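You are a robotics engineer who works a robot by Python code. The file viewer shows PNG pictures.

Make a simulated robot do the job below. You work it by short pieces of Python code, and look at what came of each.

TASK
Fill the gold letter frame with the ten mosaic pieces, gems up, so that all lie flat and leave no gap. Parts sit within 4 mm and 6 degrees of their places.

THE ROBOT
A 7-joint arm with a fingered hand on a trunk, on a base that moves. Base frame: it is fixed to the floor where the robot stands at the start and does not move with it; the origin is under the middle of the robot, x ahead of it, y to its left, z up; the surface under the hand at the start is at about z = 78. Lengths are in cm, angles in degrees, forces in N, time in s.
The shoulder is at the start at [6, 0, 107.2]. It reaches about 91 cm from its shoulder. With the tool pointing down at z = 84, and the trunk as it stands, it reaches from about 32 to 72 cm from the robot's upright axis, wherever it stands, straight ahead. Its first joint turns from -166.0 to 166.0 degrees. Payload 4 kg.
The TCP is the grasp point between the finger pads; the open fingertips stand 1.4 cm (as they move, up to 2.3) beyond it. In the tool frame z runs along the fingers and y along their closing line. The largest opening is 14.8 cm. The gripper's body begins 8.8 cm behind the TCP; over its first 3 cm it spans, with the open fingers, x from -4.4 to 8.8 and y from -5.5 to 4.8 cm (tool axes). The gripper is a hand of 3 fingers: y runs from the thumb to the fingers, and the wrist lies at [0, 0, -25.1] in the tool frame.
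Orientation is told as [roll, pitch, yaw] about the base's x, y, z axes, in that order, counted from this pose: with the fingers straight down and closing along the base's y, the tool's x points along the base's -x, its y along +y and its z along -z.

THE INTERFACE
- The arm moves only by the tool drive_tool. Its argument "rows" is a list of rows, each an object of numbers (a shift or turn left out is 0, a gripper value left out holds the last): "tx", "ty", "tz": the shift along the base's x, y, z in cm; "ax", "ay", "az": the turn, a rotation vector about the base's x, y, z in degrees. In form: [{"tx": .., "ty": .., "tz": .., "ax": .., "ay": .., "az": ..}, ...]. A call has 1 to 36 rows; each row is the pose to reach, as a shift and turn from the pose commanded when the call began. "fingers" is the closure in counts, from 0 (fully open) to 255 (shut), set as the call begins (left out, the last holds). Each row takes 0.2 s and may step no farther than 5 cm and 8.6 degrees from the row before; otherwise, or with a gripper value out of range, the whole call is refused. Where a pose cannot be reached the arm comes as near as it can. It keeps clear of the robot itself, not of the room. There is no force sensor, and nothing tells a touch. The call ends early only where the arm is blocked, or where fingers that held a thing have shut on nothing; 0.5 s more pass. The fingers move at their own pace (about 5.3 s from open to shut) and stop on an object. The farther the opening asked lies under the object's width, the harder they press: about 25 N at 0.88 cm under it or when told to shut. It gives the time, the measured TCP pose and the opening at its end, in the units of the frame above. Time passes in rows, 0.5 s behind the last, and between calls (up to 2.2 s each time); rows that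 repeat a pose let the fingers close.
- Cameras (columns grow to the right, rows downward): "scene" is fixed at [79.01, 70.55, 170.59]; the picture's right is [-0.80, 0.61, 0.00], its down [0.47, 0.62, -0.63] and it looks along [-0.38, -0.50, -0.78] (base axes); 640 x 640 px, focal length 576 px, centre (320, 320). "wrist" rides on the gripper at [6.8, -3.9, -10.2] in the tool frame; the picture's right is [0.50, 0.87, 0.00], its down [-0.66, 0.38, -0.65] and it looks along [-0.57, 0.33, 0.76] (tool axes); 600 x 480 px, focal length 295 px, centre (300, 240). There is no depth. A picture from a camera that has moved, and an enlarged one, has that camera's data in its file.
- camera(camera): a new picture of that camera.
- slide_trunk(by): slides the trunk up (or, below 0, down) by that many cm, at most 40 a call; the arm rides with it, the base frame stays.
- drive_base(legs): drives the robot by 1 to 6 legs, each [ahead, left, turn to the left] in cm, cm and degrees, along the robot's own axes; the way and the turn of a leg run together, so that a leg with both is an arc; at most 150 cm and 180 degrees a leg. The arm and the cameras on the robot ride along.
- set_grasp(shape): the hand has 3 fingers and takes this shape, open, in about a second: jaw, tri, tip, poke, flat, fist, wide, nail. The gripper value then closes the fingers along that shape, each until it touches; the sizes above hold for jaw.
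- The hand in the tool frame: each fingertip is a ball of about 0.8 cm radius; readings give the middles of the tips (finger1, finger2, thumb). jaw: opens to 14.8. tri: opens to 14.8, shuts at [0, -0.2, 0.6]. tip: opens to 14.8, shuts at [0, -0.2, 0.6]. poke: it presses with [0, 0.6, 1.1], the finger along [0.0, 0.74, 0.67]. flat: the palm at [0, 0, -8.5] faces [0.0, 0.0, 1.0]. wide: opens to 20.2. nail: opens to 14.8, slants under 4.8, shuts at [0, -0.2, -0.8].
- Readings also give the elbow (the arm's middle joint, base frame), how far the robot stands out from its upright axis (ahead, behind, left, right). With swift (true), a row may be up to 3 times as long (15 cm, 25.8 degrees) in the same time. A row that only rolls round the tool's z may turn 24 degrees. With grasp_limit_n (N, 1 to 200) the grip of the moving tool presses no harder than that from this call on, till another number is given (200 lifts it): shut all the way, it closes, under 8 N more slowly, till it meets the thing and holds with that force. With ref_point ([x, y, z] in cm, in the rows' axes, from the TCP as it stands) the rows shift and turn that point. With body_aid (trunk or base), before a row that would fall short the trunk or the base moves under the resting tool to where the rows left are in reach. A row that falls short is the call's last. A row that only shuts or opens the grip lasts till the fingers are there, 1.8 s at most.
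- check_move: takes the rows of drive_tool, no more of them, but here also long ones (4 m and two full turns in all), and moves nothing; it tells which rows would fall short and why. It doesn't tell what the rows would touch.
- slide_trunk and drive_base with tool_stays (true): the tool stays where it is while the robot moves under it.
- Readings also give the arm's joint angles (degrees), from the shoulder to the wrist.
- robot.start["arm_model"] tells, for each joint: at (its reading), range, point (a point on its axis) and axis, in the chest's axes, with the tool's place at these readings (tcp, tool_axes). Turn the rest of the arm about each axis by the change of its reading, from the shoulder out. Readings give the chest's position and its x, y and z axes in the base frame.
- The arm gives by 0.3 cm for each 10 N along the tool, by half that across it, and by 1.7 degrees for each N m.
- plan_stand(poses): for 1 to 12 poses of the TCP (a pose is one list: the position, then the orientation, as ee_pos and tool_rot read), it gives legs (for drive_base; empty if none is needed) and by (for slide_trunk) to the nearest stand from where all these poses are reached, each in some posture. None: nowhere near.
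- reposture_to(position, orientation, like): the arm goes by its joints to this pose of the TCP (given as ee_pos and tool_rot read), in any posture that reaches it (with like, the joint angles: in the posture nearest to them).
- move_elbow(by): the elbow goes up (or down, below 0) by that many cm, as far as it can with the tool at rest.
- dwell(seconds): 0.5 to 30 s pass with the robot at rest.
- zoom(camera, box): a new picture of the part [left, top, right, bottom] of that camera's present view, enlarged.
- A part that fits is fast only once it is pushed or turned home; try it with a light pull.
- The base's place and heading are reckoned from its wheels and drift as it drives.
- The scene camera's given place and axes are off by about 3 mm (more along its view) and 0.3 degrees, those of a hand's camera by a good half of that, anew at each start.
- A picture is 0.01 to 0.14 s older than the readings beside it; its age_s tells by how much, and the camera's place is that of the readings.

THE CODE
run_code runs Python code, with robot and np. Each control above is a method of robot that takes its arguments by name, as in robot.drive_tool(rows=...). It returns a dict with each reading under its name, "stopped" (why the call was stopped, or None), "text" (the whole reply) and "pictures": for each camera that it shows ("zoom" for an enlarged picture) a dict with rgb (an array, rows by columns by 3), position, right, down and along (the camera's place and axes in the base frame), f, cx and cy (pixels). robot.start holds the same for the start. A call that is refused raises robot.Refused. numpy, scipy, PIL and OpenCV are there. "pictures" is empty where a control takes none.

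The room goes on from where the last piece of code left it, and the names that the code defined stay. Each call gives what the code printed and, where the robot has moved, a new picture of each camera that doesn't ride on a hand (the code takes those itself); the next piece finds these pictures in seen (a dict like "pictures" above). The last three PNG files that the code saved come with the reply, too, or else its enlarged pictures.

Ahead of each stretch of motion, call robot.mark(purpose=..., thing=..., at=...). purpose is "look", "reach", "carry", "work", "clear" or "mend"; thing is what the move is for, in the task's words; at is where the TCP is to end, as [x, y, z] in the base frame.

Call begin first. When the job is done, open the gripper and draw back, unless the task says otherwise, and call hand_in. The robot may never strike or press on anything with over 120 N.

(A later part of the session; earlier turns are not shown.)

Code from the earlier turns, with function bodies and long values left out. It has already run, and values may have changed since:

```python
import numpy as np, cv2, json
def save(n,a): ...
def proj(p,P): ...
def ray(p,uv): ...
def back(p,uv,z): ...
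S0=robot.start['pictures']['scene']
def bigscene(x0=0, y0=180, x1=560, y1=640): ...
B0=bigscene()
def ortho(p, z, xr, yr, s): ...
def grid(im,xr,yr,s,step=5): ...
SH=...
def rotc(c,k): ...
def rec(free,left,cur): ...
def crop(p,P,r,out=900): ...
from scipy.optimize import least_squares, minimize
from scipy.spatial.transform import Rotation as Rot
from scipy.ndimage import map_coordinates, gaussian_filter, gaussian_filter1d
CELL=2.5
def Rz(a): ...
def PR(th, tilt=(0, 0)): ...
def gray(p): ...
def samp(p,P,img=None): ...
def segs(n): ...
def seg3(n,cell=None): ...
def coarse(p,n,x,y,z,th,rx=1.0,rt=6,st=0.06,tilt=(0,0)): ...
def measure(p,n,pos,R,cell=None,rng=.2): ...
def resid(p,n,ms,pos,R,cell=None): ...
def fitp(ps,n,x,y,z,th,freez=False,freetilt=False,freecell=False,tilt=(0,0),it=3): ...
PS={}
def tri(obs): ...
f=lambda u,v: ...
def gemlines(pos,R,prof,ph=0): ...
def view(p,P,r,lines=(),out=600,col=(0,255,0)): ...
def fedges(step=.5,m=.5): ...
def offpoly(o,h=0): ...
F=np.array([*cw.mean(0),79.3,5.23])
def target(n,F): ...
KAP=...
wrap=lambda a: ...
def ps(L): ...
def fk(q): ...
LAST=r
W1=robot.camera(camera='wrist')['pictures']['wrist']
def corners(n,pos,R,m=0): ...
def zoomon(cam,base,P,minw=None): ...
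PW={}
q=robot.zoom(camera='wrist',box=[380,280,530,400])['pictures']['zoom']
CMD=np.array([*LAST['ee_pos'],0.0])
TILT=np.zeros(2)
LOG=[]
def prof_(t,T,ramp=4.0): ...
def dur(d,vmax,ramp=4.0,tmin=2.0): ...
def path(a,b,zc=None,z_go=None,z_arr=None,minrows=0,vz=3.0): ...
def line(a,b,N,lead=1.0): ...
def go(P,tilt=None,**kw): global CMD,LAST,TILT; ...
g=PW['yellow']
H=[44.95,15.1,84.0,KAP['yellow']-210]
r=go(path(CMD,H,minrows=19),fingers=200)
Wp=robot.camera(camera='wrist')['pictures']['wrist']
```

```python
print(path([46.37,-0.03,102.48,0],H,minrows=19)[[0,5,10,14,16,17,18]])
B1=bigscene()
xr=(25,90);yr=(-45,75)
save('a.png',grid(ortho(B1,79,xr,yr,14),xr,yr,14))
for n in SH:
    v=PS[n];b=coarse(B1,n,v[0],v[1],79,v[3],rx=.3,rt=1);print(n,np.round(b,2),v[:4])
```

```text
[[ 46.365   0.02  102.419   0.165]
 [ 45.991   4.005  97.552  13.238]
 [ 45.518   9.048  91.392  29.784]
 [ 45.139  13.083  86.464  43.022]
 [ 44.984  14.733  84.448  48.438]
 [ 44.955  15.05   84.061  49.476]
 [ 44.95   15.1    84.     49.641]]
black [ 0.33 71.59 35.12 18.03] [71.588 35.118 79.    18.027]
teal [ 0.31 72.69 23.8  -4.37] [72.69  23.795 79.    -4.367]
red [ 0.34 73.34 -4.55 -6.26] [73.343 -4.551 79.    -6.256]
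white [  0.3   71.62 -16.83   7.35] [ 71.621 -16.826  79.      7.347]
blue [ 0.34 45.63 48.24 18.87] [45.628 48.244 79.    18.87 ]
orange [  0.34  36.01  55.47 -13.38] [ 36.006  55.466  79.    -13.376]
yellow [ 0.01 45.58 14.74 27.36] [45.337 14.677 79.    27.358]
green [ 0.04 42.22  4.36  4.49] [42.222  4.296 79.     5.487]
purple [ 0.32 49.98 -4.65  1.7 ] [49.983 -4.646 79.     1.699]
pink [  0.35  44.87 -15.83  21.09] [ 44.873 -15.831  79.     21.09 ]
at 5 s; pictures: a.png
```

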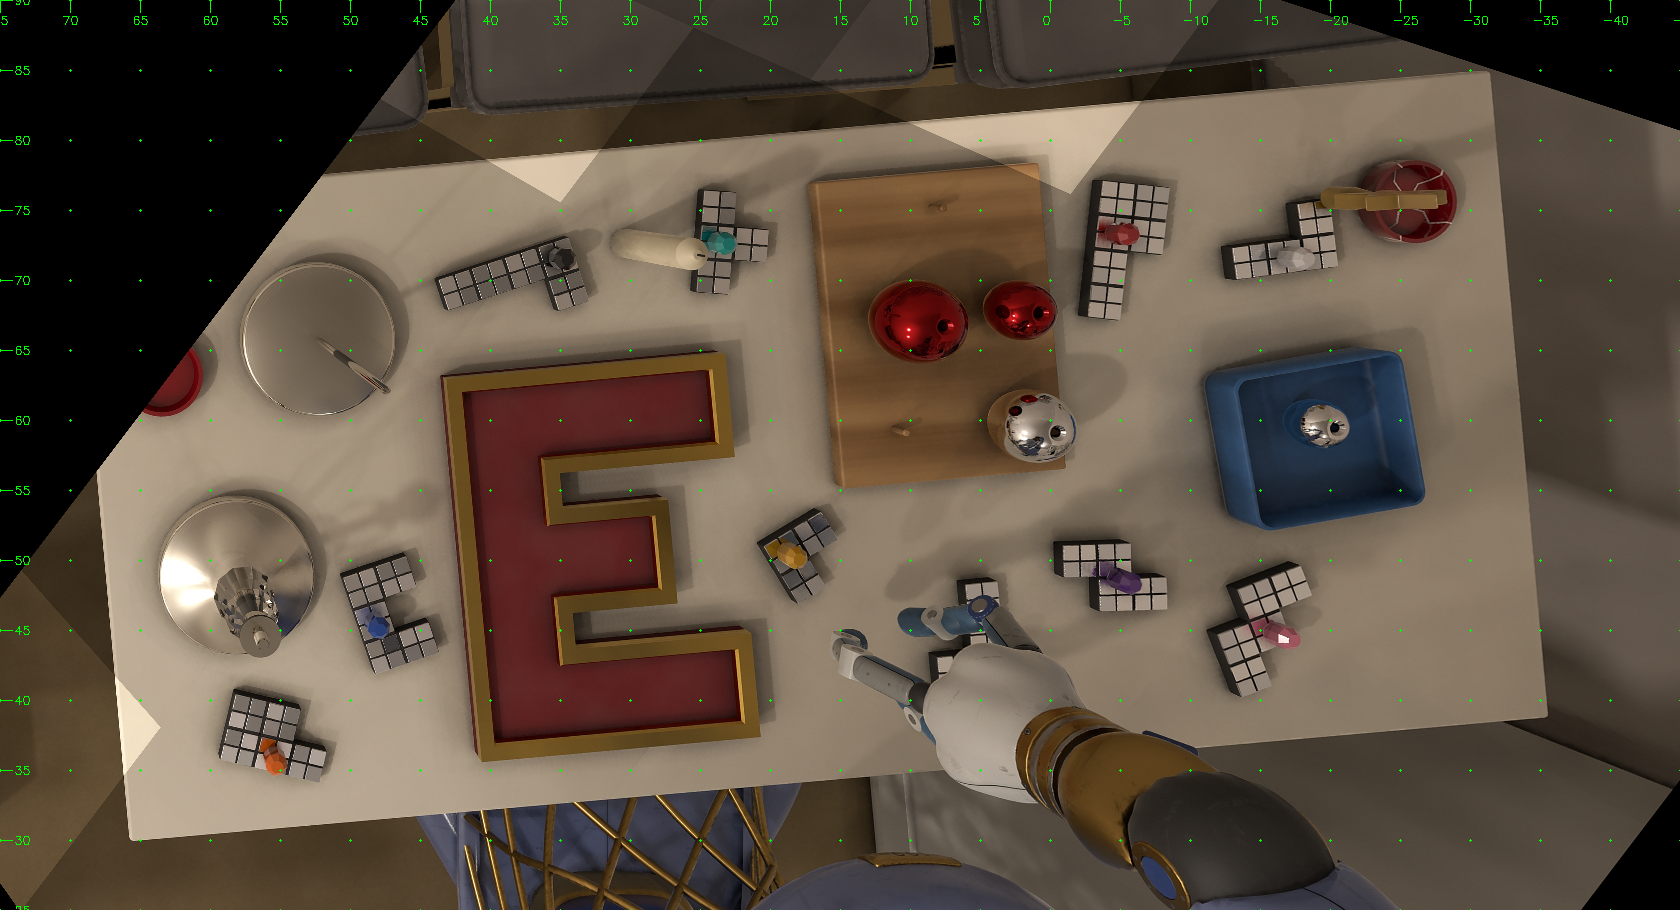

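```python
b=coarse(B1,'yellow',50.6,18.8,79,30,rx=.8,rt=6);v,m,e=fitp(B1,'yellow',b[1],b[2],79,b[3]);print(b,v,m,e);PS['yellow']=v
q=zoomon('wrist',Wp,corners('yellow',v[:3],PR(v[3]),1))
b=coarse(q,'yellow',v[0]-.38,v[1]+.42,78.98,v[3],rx=.5,rt=1);print(b,fitp(q,'yellow',b[1],b[2],78.98,b[3]),fitp(q,'yellow',b[1],b[2],78.98,b[3],freez=True))
def toolR(rot): return Rot.from_euler('xyz',rot,degrees=True).as_matrix()@np.diag([-1.,1,-1])
def ballcirc(p,c,r):
    d=c-p['position'];d/=np.linalg.norm(d);a=np.cross(d,[0,0,1.]);a/=np.linalg.norm(a);b=np.cross(d,a);t=np.linspace(0,2*np.pi,40)[:,None]
    return c+r*(a*np.cos(t)+b*np.sin(t))
def draw(p,lines,col=(0,255,0),im=None,k=1):
    im=cv2.resize(p['rgb'],None,fx=k,fy=k,interpolation=cv2.INTER_CUBIC) if im is None else im
    for L in lines: cv2.polylines(im,[((proj(p,L)*k-.5)*16).astype(np.int32)],False,col,1,cv2.LINE_AA,4)
    return im
tips=np.array(LAST['ee_pos'])+np.array(LAST['fingertips'])@toolR(LAST['tool_rot']).T
q2=robot.zoom(camera='wrist',box=[200,140,400,300])['pictures']['zoom']
q3=zoomon('scene',S0,tips)
save('a.png',np.hstack([draw(q2,[ballcirc(q2,t,.8) for t in tips],k=2),draw(q3,[ballcirc(q3,t+[.38,-.42,0],.8) for t in tips],k=1.5)]))
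def bigwrist(K=3,box=(0,0,600,480)):
    base=robot.camera(camera='wrist')['pictures']['wrist']
    big=cv2.resize(base['rgb'],None,fx=K,fy=K,interpolation=cv2.INTER_CUBIC);ref=big.astype(np.float32);w,h=600//K,480//K
    for t in range(0,480,h):
        for l in range(0,600,w):
            if l+w<=box[0] or l>=box[2] or t+h<=box[1] or t>=box[3]: continue
            a=robot.zoom(camera='wrist',box=[l,t,l+w,t+h])['pictures']['zoom']['rgb'].astype(np.float32)
            sl=np.s_[t*K:t*K+480,l*K:l*K+600]
            big[sl]=np.clip(a*ref[sl].mean((0,1))/a.mean((0,1)),0,255)
    o=dict(base);o.update(rgb=big,f=295.25*K,cx=300*K,cy=240*K,base=base);return o
def sampc(p,P):
    uv=proj(p,P).astype(np.float32);sh=uv.shape[:-1];uv=uv.reshape(sh[0],-1,2)
    if 'c' not in p: p['c']=p['rgb'].astype(np.float32)
    return cv2.remap(p['c'],uv[...,0]-.5,uv[...,1]-.5,cv2.INTER_LINEAR).reshape(*sh,3)
def fmeas(p,pos,R):
    P,N,E=fedges(.4,1.4);T=np.c_[-N[:,1],N[:,0],N[:,2]];ds=np.arange(-.4,1.8,.01);out=[]
    A=pos+(P[:,None,None]+ds[None,:,None,None]*N[:,None,None]+np.linspace(-.18,.18,7)[None,None,:,None]*T[:,None,None])@R.T
    C=sampc(p,A).mean(2);i0=110
    for k in range(len(P)):
        c=C[k];m=c[i0-10:i0+10].mean(0)
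        if not(m[0]>50 and .6<m[1]/m[0]<.9 and m[2]/m[0]<.48): continue
        if np.dot(A[k,i0,3]-p['position'],p['along'])<2: continue
        dv=np.linalg.norm(gaussian_filter1d(c,1,axis=0)-m,axis=1)/np.linalg.norm(m)
        g=np.linalg.norm(gaussian_filter1d(c,1.5,axis=0,order=1),axis=1);ed=[]
        for s in(-1,1):
            i=i0
            while 12<i<len(ds)-13 and dv[i]<.09: i+=s
            if not 12<i<len(ds)-13: break
            w=np.arange(-3,8)*s+i;j=w[g[w].argmax()];ww=np.arange(j-3,j+4);gg=np.clip(g[ww]-.5*g[j],0,None)
            ed.append((ds[ww]*gg).sum()/gg.sum())
        if len(ed)==2 and abs(ed[1]-ed[0]-1.0)<.07:
            for d,o in zip(ed,(.2,1.2)): out.append((P[k]+o*N[k],N[k],proj(p,pos+R@(P[k]+d*N[k])),E[k,0]))
    return out
def fres(p,ms,pos,R):
    c=np.array([m[0] for m in ms]);n=np.array([m[1] for m in ms]);uv=np.array([m[2] for m in ms])
    r=ray(p,uv)@R;o=(p['position']-pos)@R;Q=o+r*(-o[2]/r[:,2:3]);return ((Q-c)*n).sum(1)
def fitf(p,v0,freez=True,freetilt=False,it=3):
    v=np.zeros(6);v[:len(v0)]=v0;fr=[0,1,3]+([2] if freez else [])+([4,5] if freetilt else []);vi=v.copy()
    for _ in range(it):
        ms=fmeas(p,v[:3],PR(v[3],v[4:6]))
        def f(q):
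            w=v.copy();w[fr]=q;return np.r_[fres(p,ms,w[:3],PR(w[3],w[4:6])),(w-vi)*.01]
        r=least_squares(f,v[fr],loss='soft_l1',f_scale=.015);v[fr]=r.x
    return v,dict(zip(*[a.astype(int).tolist() for a in np.unique([m[3] for m in ms],return_counts=True)])),round(float(np.median(np.abs(r.fun))),4)
FS=fitf(B1,F,freetilt=True);print(FS,fitf(B0,F,freetilt=True)[0],fitf(B0,F)[0])
BW=bigwrist()
FW=fitf(BW,[F[0]-.38,F[1]+.42,79.45,5.1]);print(FW,fitf(BW,FW[0],freetilt=True));v=FW[0]
save('b.png',draw(BW,[v[:3]+offpoly(o)@PR(v[3]).T for o in(.2,1.2)]))
```

```text
(np.float32(0.27931502), np.float64(50.580000000000005), np.float64(18.84), np.float64(31.0)) [50.55  18.847 79.    31.178  0.     0.     2.5  ] 24 0.0048046182177774455
(np.float32(0.14305279), np.float64(50.33023611272743), np.float64(19.366826166816676), np.float64(32.17841245487887)) (array([50.318, 19.295, 78.98 , 31.313,  0.   ,  0.   ,  2.5  ]), 14, 0.006838478774833234) (array([50.412, 19.476, 78.724, 31.162,  0.   ,  0.   ,  2.5  ]), 14, 0.0017804456313701422)
(array([50.233, 32.003, 79.298,  5.278, -0.18 ,  0.003]), {0: 38, 1: 12, 2: 38, 3: 12, 5: 12, 6: 14, 7: 12, 8: 50, 9: 12, 10: 74, 11: 112}, 0.0069) [50.224 31.989 79.26   5.26  -0.251  0.056] [50.243 32.02  79.332  5.259  0.     0.   ]
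(array([50.088, 32.565, 79.465,  5.098,  0.   ,  0.   ]), {2: 50, 3: 12, 5: 10, 6: 18, 7: 12, 8: 50, 10: 36, 11: 82}, 0.0157) (array([50.077, 32.579, 79.475,  5.057, -0.122, -0.037]), {2: 50, 3: 12, 5: 10, 6: 20, 7: 12, 8: 50, 10: 36, 11: 82}, 0.0139)
at 5 s; pictures: b.png
```

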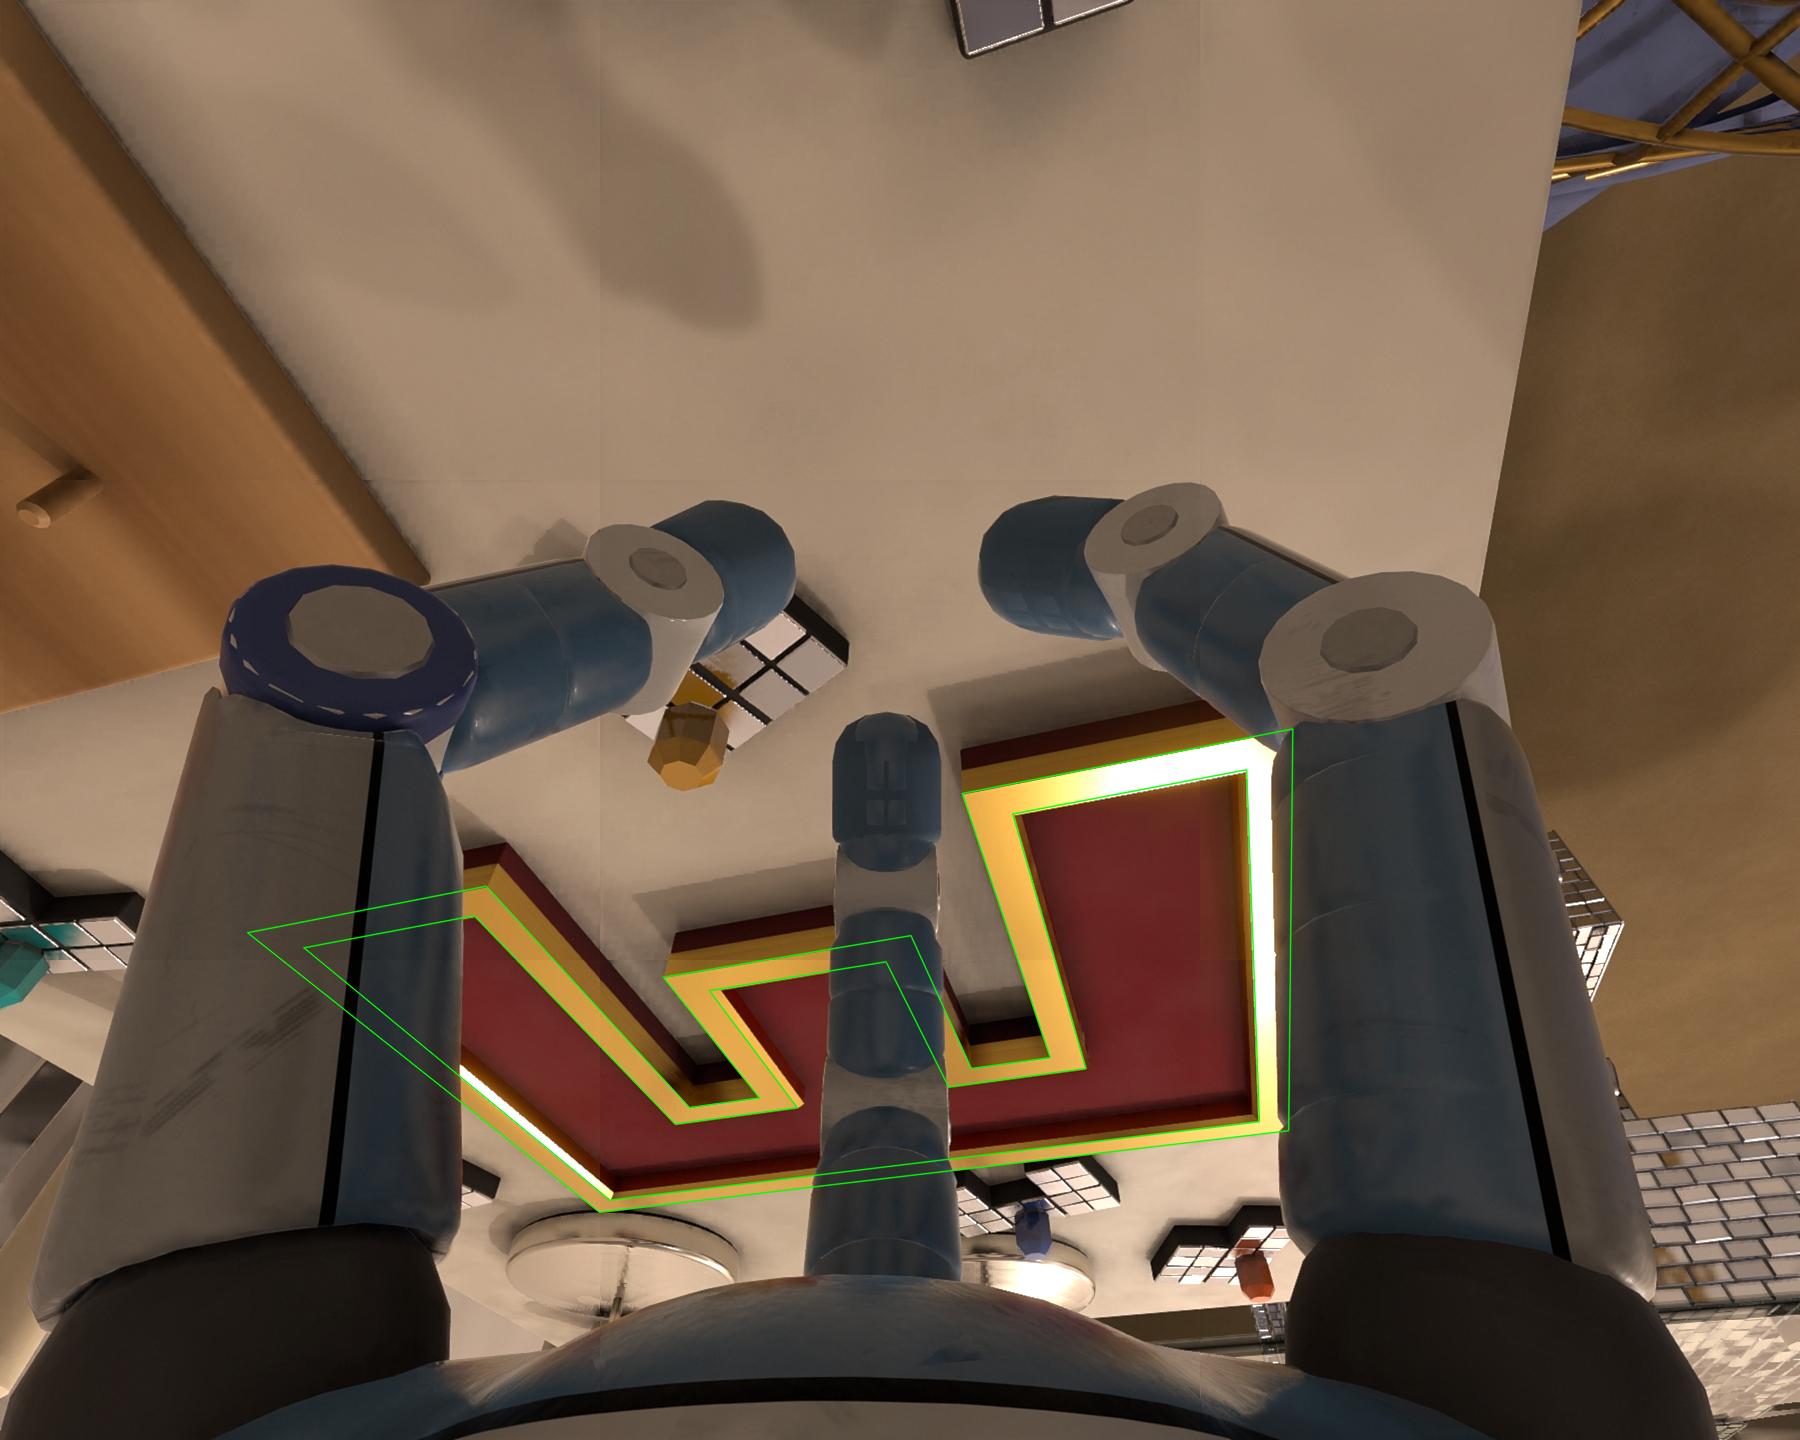

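View /workdir/runs/start0/a.png

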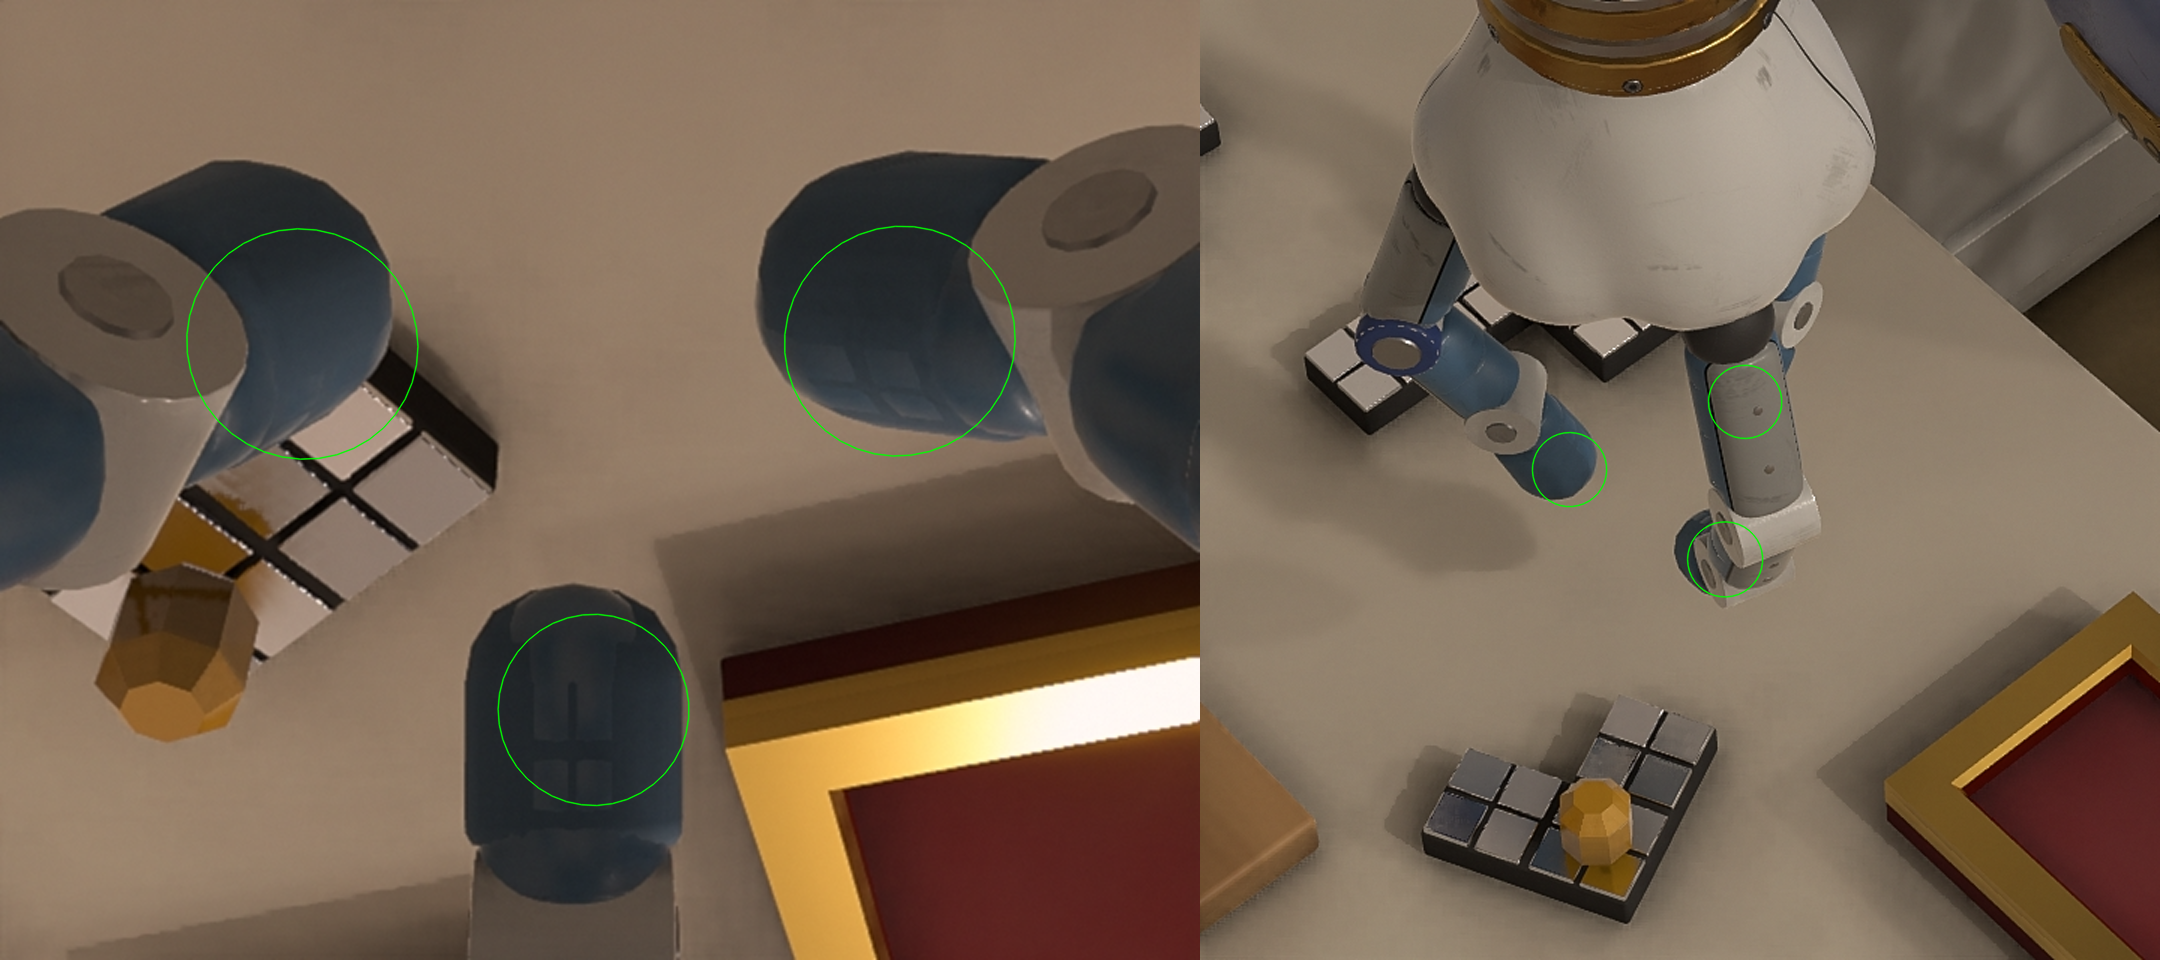

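```python
for p,vv in((B0,fitf(B0,F,freetilt=True)[0]),(BW,fitf(BW,FW[0],freetilt=True)[0])):
    R=PR(vv[3],vv[4:6]);ms=fmeas(p,vv[:3],R);rs=fres(p,ms,vv[:3],R).reshape(-1,2);ks=np.array([m[3] for m in ms])[::2]
    print({int(k):np.round(np.median(rs[ks==k],0),3).tolist() for k in np.unique(ks)})
qa=robot.zoom(camera='wrist',box=[200,190,300,270])['pictures']['zoom']
qb=robot.zoom(camera='wrist',box=[0,270,100,350])['pictures']['zoom']
qc=robot.zoom(camera='wrist',box=[330,370,430,450])['pictures']['zoom']
save('d.png',np.hstack([qa['rgb'],qb['rgb'],qc['rgb']]))
```

```text
{0: [-0.011, 0.002], 1: [-0.007, 0.008], 2: [-0.014, -0.001], 3: [-0.012, 0.003], 4: [-0.01, 0.001], 5: [-0.009, -0.001], 6: [-0.014, 0.003], 7: [-0.014, 0.001], 8: [-0.013, -0.001], 9: [-0.004, 0.008], 10: [-0.012, 0.003], 11: [-0.008, 0.005]}
{2: [-0.011, 0.014], 3: [-0.026, 0.009], 5: [-0.019, 0.008], 6: [-0.014, 0.011], 7: [-0.026, 0.014], 8: [-0.013, 0.015], 10: [0.01, -0.014], 11: [-0.016, 0.015]}
at 5 s; pictures: d.png
```

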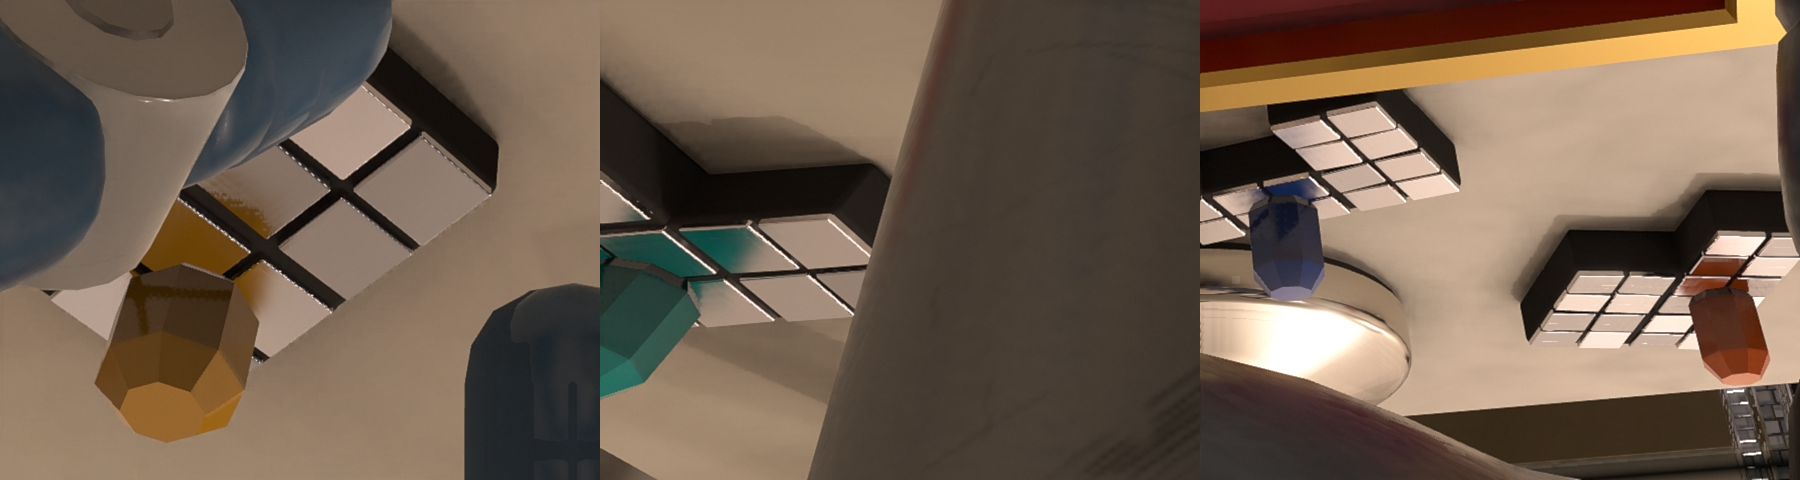

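```python
GC=np.array([0.05,-0.215,1.70])  # where the gem's foot should appear in the tool frame (hand camera's reckoning)
ee=np.array(LAST['ee_pos']);yaw=31.1+22.5
gp=np.array([50.32,19.31,78.98])-toolR([0,0,yaw])@GC
G=np.r_[CMD[:3]+(gp-ee),yaw];print(G)
P=path(CMD,G,z_arr=82.9,vz=1.5);print(P)
robot.mark(purpose='reach',thing='mosaic piece with the yellow gem',at=[float(x) for x in G[:3]])
go(P)
import os,glob
CNT=[0]
def show(a):
    CNT[0]+=1;save('v%03d.png'%CNT[0],a)
def totool(X): return (np.asarray(X)-LAST['ee_pos'])@toolR(LAST['tool_rot'])
def outline(n,pos,R,ins=0.06,h=0):
    cs=set(SH[n]);L=[]
    for (i,j) in cs:
        for (a,b) in((1,0),(0,1),(-1,0),(0,-1)):
            if (i+a,j+b) in cs: continue
            c=np.array([i*CELL+a*(1.25-ins),j*CELL+b*(1.25-ins),h]);t=np.array([-b,a,0])*1.19
            L.append(pos+np.array([c-t,c+t])@R.T)
    return L
BW=bigwrist()
b=coarse(BW,'yellow',50.32,19.31,78.98,31.1,rx=.5,rt=1);v=fitp(BW,'yellow',b[1],b[2],78.98,b[3],freez=True);print(b,v,totool(v[0][:3]),fitp(BW,'yellow',*v[0][:4],freez=True,freetilt=True))
print(fitf(BW,FW[0],freetilt=True))
q3=zoomon('scene',S0,np.array([G[:3]]))
show(np.hstack([BW['rgb'][260:900,500:1300],q3['rgb']]))
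```

```text
[50.267 19.408 80.69  53.6  ]
[[45.149 15.261 84.    49.789]
 [46.253 16.156 84.    50.611]
 [48.105 17.657 84.    51.99 ]
 [49.667 18.922 83.888 53.154]
 [50.243 19.389 83.314 53.582]
 [50.267 19.408 82.307 53.6  ]
 [50.267 19.408 81.318 53.6  ]
 [50.267 19.408 80.782 53.6  ]
 [50.267 19.408 80.69  53.6  ]]
t 7.8 rows 9 cmd [50.267 19.408 80.69  53.6  ] ee [50.23, 19.49, 80.7] [0.1, 0.1, 53.7] w 3.18 tips [[2.1, 1.19, 0.61], [-2.12, 1.14, 0.63], [0.01, -2.43, 0.56]] stopped None
(np.float32(0.22223884), np.float64(50.42), np.float64(19.41), np.float64(31.1)) (array([50.45 , 19.518, 78.847, 31.031,  0.   ,  0.   ,  2.5  ]), 22, 0.0051756544556864625) [-0.156 -0.164  1.852] (array([50.443, 19.527, 78.865, 31.343,  1.326,  0.264,  2.5  ]), 22, 0.0054391385936096714)
(array([50.145, 32.73 , 79.485,  5.168,  0.013,  0.162]), {3: 2, 4: 22, 5: 4, 7: 8, 8: 50, 10: 36, 11: 62}, 0.0125)
at 8 s; pictures: scene, v001.png
```

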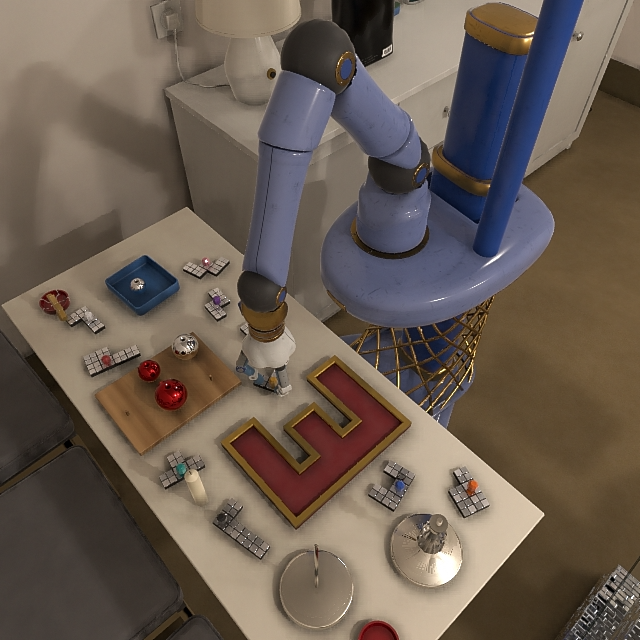

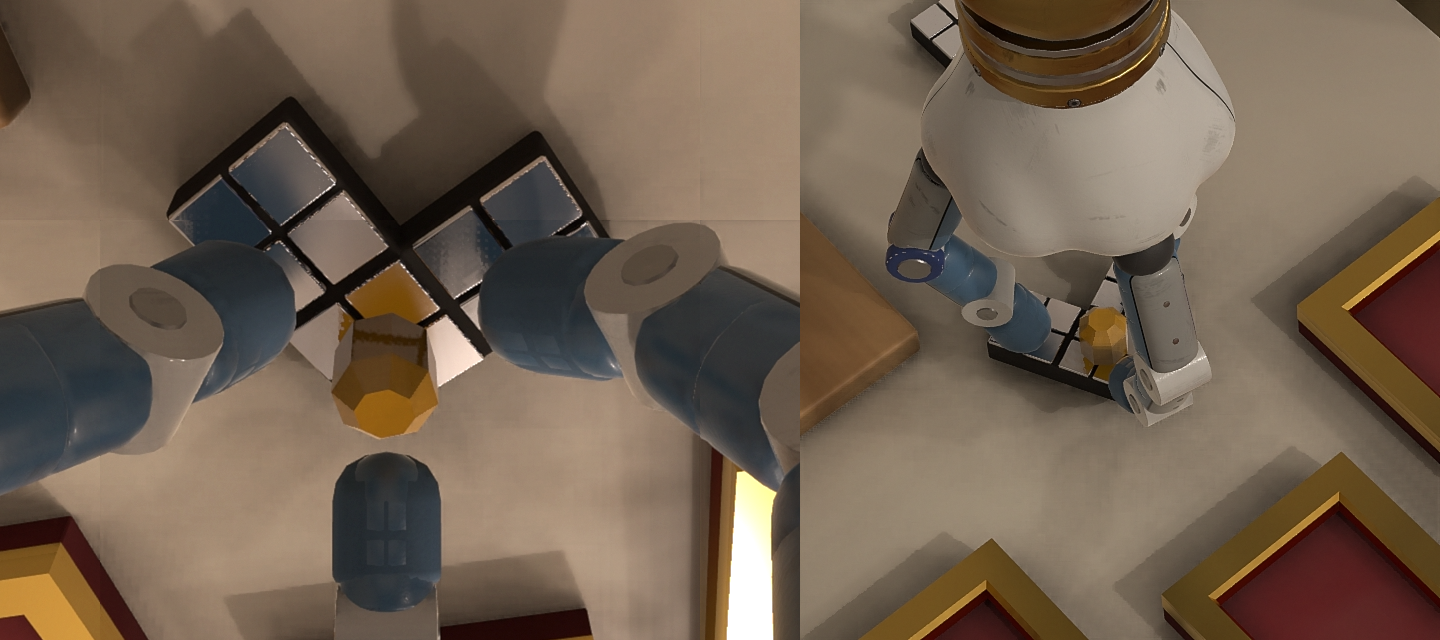

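```python
d=toolR(LAST['tool_rot'])@(np.array([-.13,-.17,1.83])-GC)
G=CMD+np.r_[d,0]
P=np.vstack([line(CMD,G,1),[G]*4])
go(P,fingers=255,grasp_limit_n=15)
BW=bigwrist()
b=coarse(BW,'yellow',*v[0][:4],rx=.4,rt=5);v=fitp(BW,'yellow',b[1],b[2],v[0][2],b[3],freez=True);print(b,v,totool(v[0][:3]),fitp(BW,'yellow',*v[0][:4],freez=True,freetilt=True))
print(fitf(BW,FW[0],freetilt=True))
q3=zoomon('scene',S0,np.array([G[:3]]))
show(np.hstack([BW['rgb'][260:900,500:1300],q3['rgb']]))
```

```text
t 9.2 rows 5 cmd [50.337 19.579 80.56  53.6  ] ee [50.31, 19.7, 80.66] [0.1, 0.1, 53.7] w 1.3 tips [[1.25, 0.63, 0.54], [-1.2, 0.58, 0.57], [-0.03, -1.3, 0.5]] stopped None
(np.float32(0.21437256), np.float64(50.40965295668693), np.float64(19.41790386311341), np.float64(32.03093212945968)) (array([50.406, 19.349, 79.02 , 31.778,  0.   ,  0.   ,  2.5  ]), 20, 0.004420096824139463) [ 0.223 -0.288  1.64 ] (array([50.399, 19.347, 78.999, 32.041, -0.783,  0.579,  2.5  ]), 20, 0.0035157381520414255)
(array([50.049, 32.65 , 79.559,  5.159, -0.093,  0.015]), {1: 8, 3: 6, 4: 24, 5: 4, 7: 6, 8: 50, 10: 28, 11: 66}, 0.0132)
at 9 s; pictures: scene, v002.png
```

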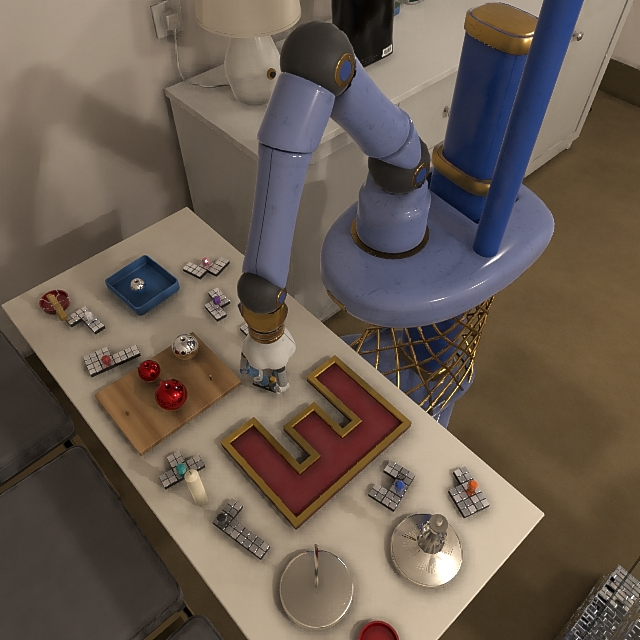

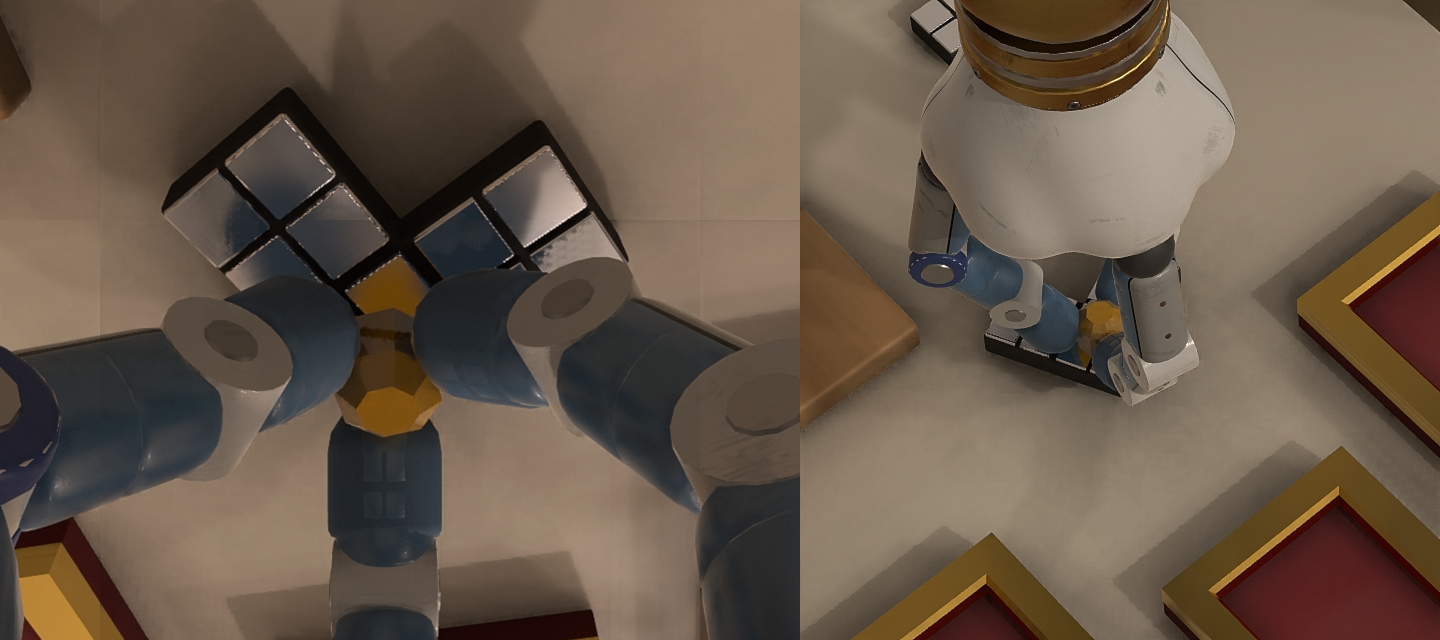

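```python
COFF=np.array([0.2,-0.27,0.0]);GC=np.array([0.0,0.0,1.68])
def look():
    o=bigwrist();o['position']=o['position']-toolR(LAST['tool_rot'])@COFF;return o
FT=np.array([50.0,32.97,79.52,5.15]);FH=[FT.copy()]
HELD=dict(n='yellow',t=np.array([.02,-.02,1.64]),dth=31.8-53.7)   # piece origin in the tool frame, angle to the tool's yaw
BIAS={n:np.zeros(3) for n in SH}
def placepose(n,Fv,h,yawref):
    t=target(n,Fv);yaw=t[2]-HELD['dth'];yaw=yawref+wrap(yaw-yawref)
    pos=np.r_[t[:2],Fv[2]+.05+h]+PR(Fv[3])@BIAS[n]-toolR([0,0,yaw])@HELD['t'];return np.r_[pos,yaw]
Hv=placepose('yellow',FT,1.3,-60);print(Hv)
robot.mark(purpose='carry',thing='mosaic piece with the yellow gem',at=[float(Hv[0]),float(Hv[1]),81.2])
go(path(CMD,Hv,zc=84.0,z_go=82.0,z_arr=82.9))
PLACED={}
def inspect(rt=3,rx=.3,sc=True):
    global BW,FV,PV
    n=HELD['n'];BW=look();R=toolR(LAST['tool_rot']);p0=np.array(LAST['ee_pos'])+R@HELD['t'];th=LAST['tool_rot'][2]+HELD['dth']
    b=coarse(BW,n,*p0,th,rx=rx,rt=rt);a=fitp(BW,n,b[1],b[2],p0[2],b[3],freez=True);a2=fitp(BW,n,*a[0][:4],freez=True,freetilt=True)
    print('piece',round(b[0],2),a,'tool',totool(a[0][:3]),'dth',round(a[0][3]-LAST['tool_rot'][2],2));print('  tilt fit',a2)
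    f=fitf(BW,FT);f2=fitf(BW,f[0],freetilt=True);print('frame',f);print('  tilt fit',f2[0],f2[2]);FV=f[0];PV=a[0]
    t=target(n,FV);print('wrist: need',t[:2]-PV[:2],round(wrap(t[2]-PV[3]),2),'height',round(PV[2]-FV[2]-.05,3))
    for m in PLACED:
        tm=target(m,FV);b=coarse(BW,m,tm[0],tm[1],FV[2]+.04,tm[2],rx=.12,rt=1,st=.04)
        if b[0]>.06:
            try:
                c=fitp(BW,m,b[1],b[2],FV[2]+.04,b[3]);print('   ',m,round(b[0],2),'off(u,v)',((c[0][:3]-[*tm[:2],c[0][2]])@PR(FV[3]))[:2],round(wrap(c[0][3]-tm[2]),2),c[1],round(c[2],4))
            except Exception as e: pass
    im=draw(BW,[FV[:3]+offpoly(o)@PR(FV[3]).T for o in(.2,1.2)]);im=draw(BW,outline(n,PV[:3],PR(PV[3])),(255,0,255),im)
    q=zoomon('scene',S0,corners(n,PV[:3]+[.24,-.96,-.2],PR(PV[3]),1))
    show(np.hstack([im[:1100,200:1600],np.vstack([q['rgb'],np.zeros((460,640,3),np.uint8)])]))
    return q
qs=inspect()
```

```text
[ 41.985  24.706  82.51  -62.95 ]
t 14.0 rows 22 cmd [ 41.985  24.706  82.51  -62.95 ] ee [42.1, 24.8, 82.44] [0.0, -0.2, -62.9] w 1.24 tips [[1.25, 0.63, 0.54], [-1.1, 0.67, 0.55], [-0.03, -1.3, 0.5]] stopped None
piece 0.16 (array([ 42.093,  24.571,  80.932, -84.083,   0.   ,   0.   ,   2.5  ]), 17, 0.0029909186476619887) tool [-0.195 -0.111  1.508] dth -21.18
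  tilt fit (array([ 42.09 ,  24.569,  80.943, -84.218,  -0.374,  -0.045,   2.5  ]), 17, 0.0025472108478399313)
frame (array([50.063, 32.7  , 79.545,  4.96 ,  0.   ,  0.   ]), {0: 10, 2: 14, 3: 12, 4: 20, 6: 16, 7: 12, 8: 22, 10: 16}, 0.011)
  tilt fit [50.012 32.669 79.602  5.117  0.129  0.169] 0.0088
wrist: need [-0.099 -0.099] -0.96 height 1.337
at 14 s; pictures: scene
```

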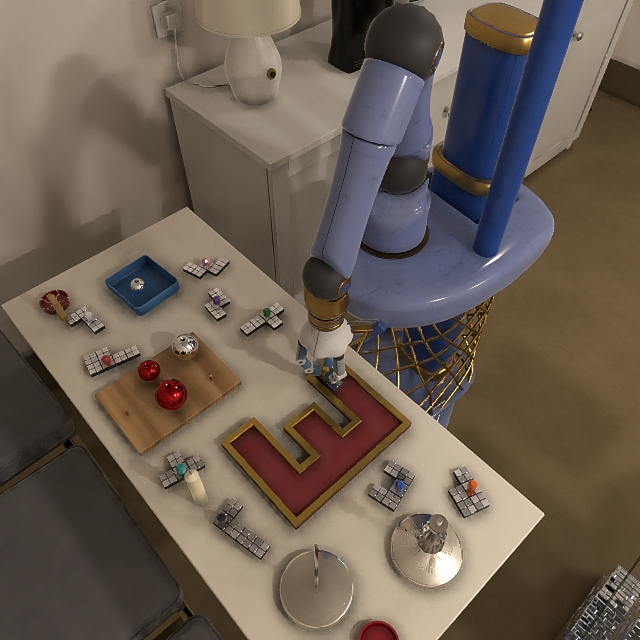

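View /workdir/runs/start0/v003.png

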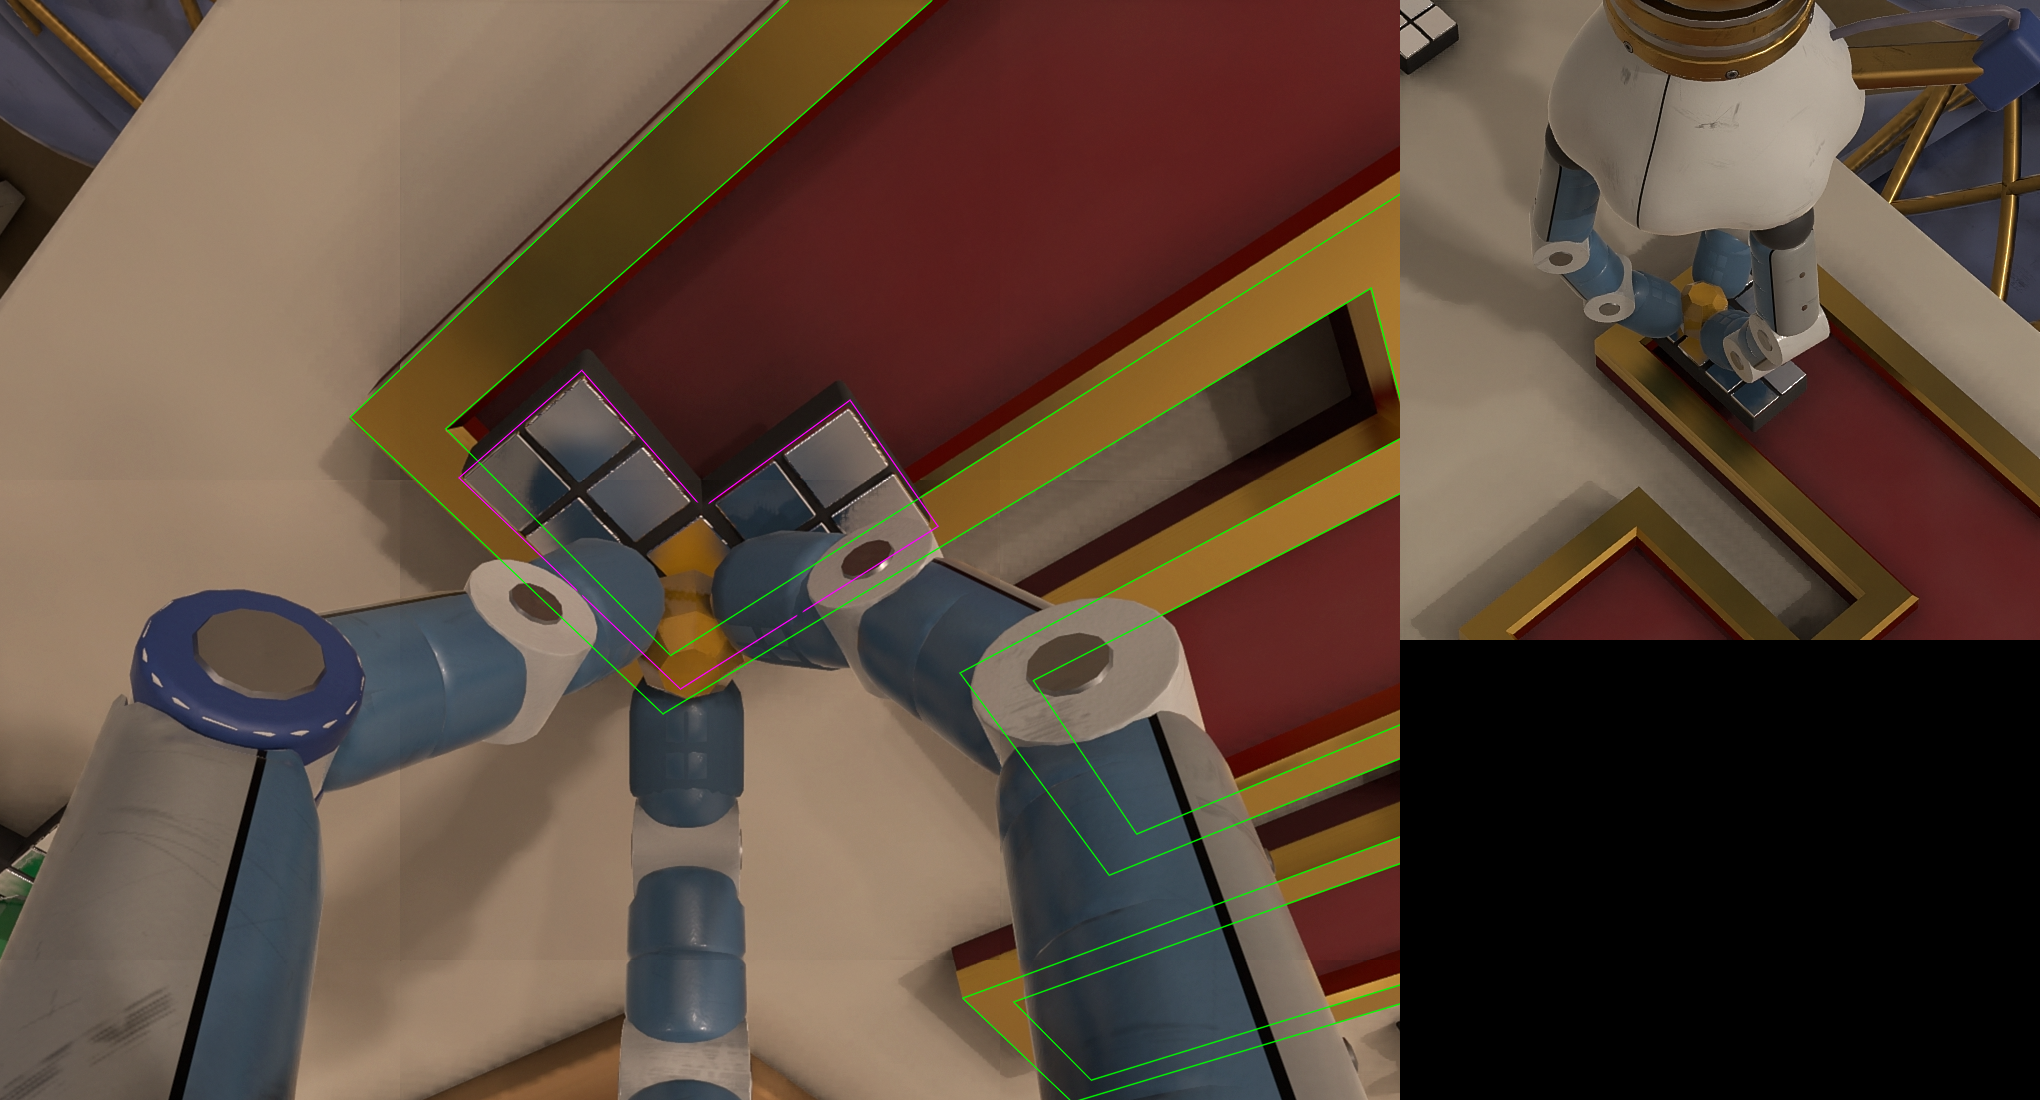

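```python
print(totool(BW['base']['position']),[ (BW[k]@toolR(LAST['tool_rot'])) for k in('right','down','along')])
c=robot.camera(camera='wrist');print(c['text'],c['pictures']['wrist']['position'],BW['base']['position'])
def fitf(p,v0,freez=True,freetilt=False,it=3):
    v=np.zeros(6);v[:len(v0)]=v0;fr=[0,1,3]+([2] if freez else [])+([4,5] if freetilt else []);vi=v.copy()
    for _ in range(it):
        R=PR(v[3],v[4:6]);ms=fmeas(p,v[:3],R)
        c=v[:3]+np.array([m[0] for m in ms[::2]])@R.T;n=np.array([m[1] for m in ms[::2]])@R.T;t=np.cross(n,R[:,2])
        a=proj(p,c+.1*n)-proj(p,c);b=proj(p,c+.1*t)-proj(p,c);res=np.abs(a[:,0]*b[:,1]-a[:,1]*b[:,0])/np.linalg.norm(b,axis=1)*10
        wt=np.minimum(1,res/min(50,res.max()))
        def f(q):
            w=v.copy();w[fr]=q;return np.r_[wt*fres(p,ms,w[:3],PR(w[3],w[4:6])).reshape(-1,2).mean(1),(w-vi)[:4]*.01,w[4:]*.03]
        r=least_squares(f,v[fr],loss='soft_l1',f_scale=.008);v[fr]=r.x
    return v,dict(zip(*[a.astype(int).tolist() for a in np.unique([m[3] for m in ms[::2]],return_counts=True)])),round(float(np.median(np.abs(r.fun))),4)
F0=np.array([50.0,32.8,79.55,5.1])   # canonical frame pose
def rebase(p,v):
    M=PR(F0[3])@PR(v[3],v[4:6]).T;o=dict(p)
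    o.update(position=F0[:3]+M@(p['position']-v[:3]),right=M@p['right'],down=M@p['down'],along=M@p['along']);return o
FS=fitf(B0,F,freetilt=True);print(FS);FS=FS[0]
fw=fitf(BW,FV,freetilt=True);print(fw)
pw_=rebase(BW,fw[0]);ps_=rebase(qs,FS)
print('frame in scene now',fitf(ps_,F0,freez=False))
n='yellow';t=target(n,F0);print(t)
z6=zoomon('wrist',BW['base'],corners(n,PV[:3],PR(PV[3]),0));z6['position']=BW['position'];z6=rebase(z6,fw[0])
b=coarse(pw_,n,t[0]+.1,t[1]+.1,80.9,t[2]+1,rx=.3,rt=2)
a=fitp(pw_,n,b[1],b[2],80.9,b[3],freez=True);print(a)
print(fitp(z6,n,*a[0][:4],freez=True))
print(fitp(ps_,n,*a[0][:4]))
j=fitp([pw_,z6,ps_],n,*a[0][:4],freez=True);print(j,fitp([pw_,z6,ps_],n,*a[0][:4],freez=True,freetilt=True))
v=j[0];L=outline(n,v[:3],PR(v[3]),h=-.025)+outline(n,v[:3],PR(v[3]),h=-.825)
show(np.hstack([draw(z6,L,k=2)[:,100:1100],draw(ps_,L,k=3)[480:1440,480:1440]]))
```

```text
[  6.72   -4.092 -10.144] [array([0.501, 0.865, 0.   ]), array([-0.656,  0.38 , -0.652]), array([-0.565,  0.327,  0.758])]
taken [35.38 28.95 92.56] [35.38 28.95 92.56]
(array([50.222, 31.986, 79.253,  5.263, -0.243,  0.048]), {0: 14, 1: 6, 2: 22, 3: 6, 4: 12, 5: 6, 6: 1, 7: 6, 8: 25, 9: 6, 10: 37, 11: 56}, 0.0027)
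(array([50.028, 32.677, 79.585,  5.087,  0.163,  0.129]), {0: 6, 2: 7, 3: 6, 4: 10, 6: 8, 7: 6, 8: 11, 10: 8}, 0.0016)
frame in scene now (array([49.999, 32.803, 79.55 ,  5.134,  0.   ,  0.   ]), {0: 21, 2: 15, 3: 2, 4: 9, 5: 6}, 0.0037)
[ 41.951  24.552 275.1  ]
(array([ 42.065,  24.696,  80.894, 275.958,   0.   ,   0.   ,   2.5  ]), 17, 0.0032275893813888956)
(array([ 42.067,  24.693,  80.891, 275.966,   0.   ,   0.   ,   2.5  ]), 17, 0.0029595584302803957)
(array([ 42.034,  24.639,  80.894, 275.474,   0.   ,   0.   ,   2.5  ]), 8, 0.01573678109997445)
(array([ 42.057,  24.698,  80.915, 275.933,   0.   ,   0.   ,   2.5  ]), 43, 0.00508521807423179) (array([ 42.03 ,  24.701,  81.038, 275.468,  -2.256,  -1.441,   2.5  ]), 43, 0.005911313139964847)
at 14 s; pictures: v004.png
```

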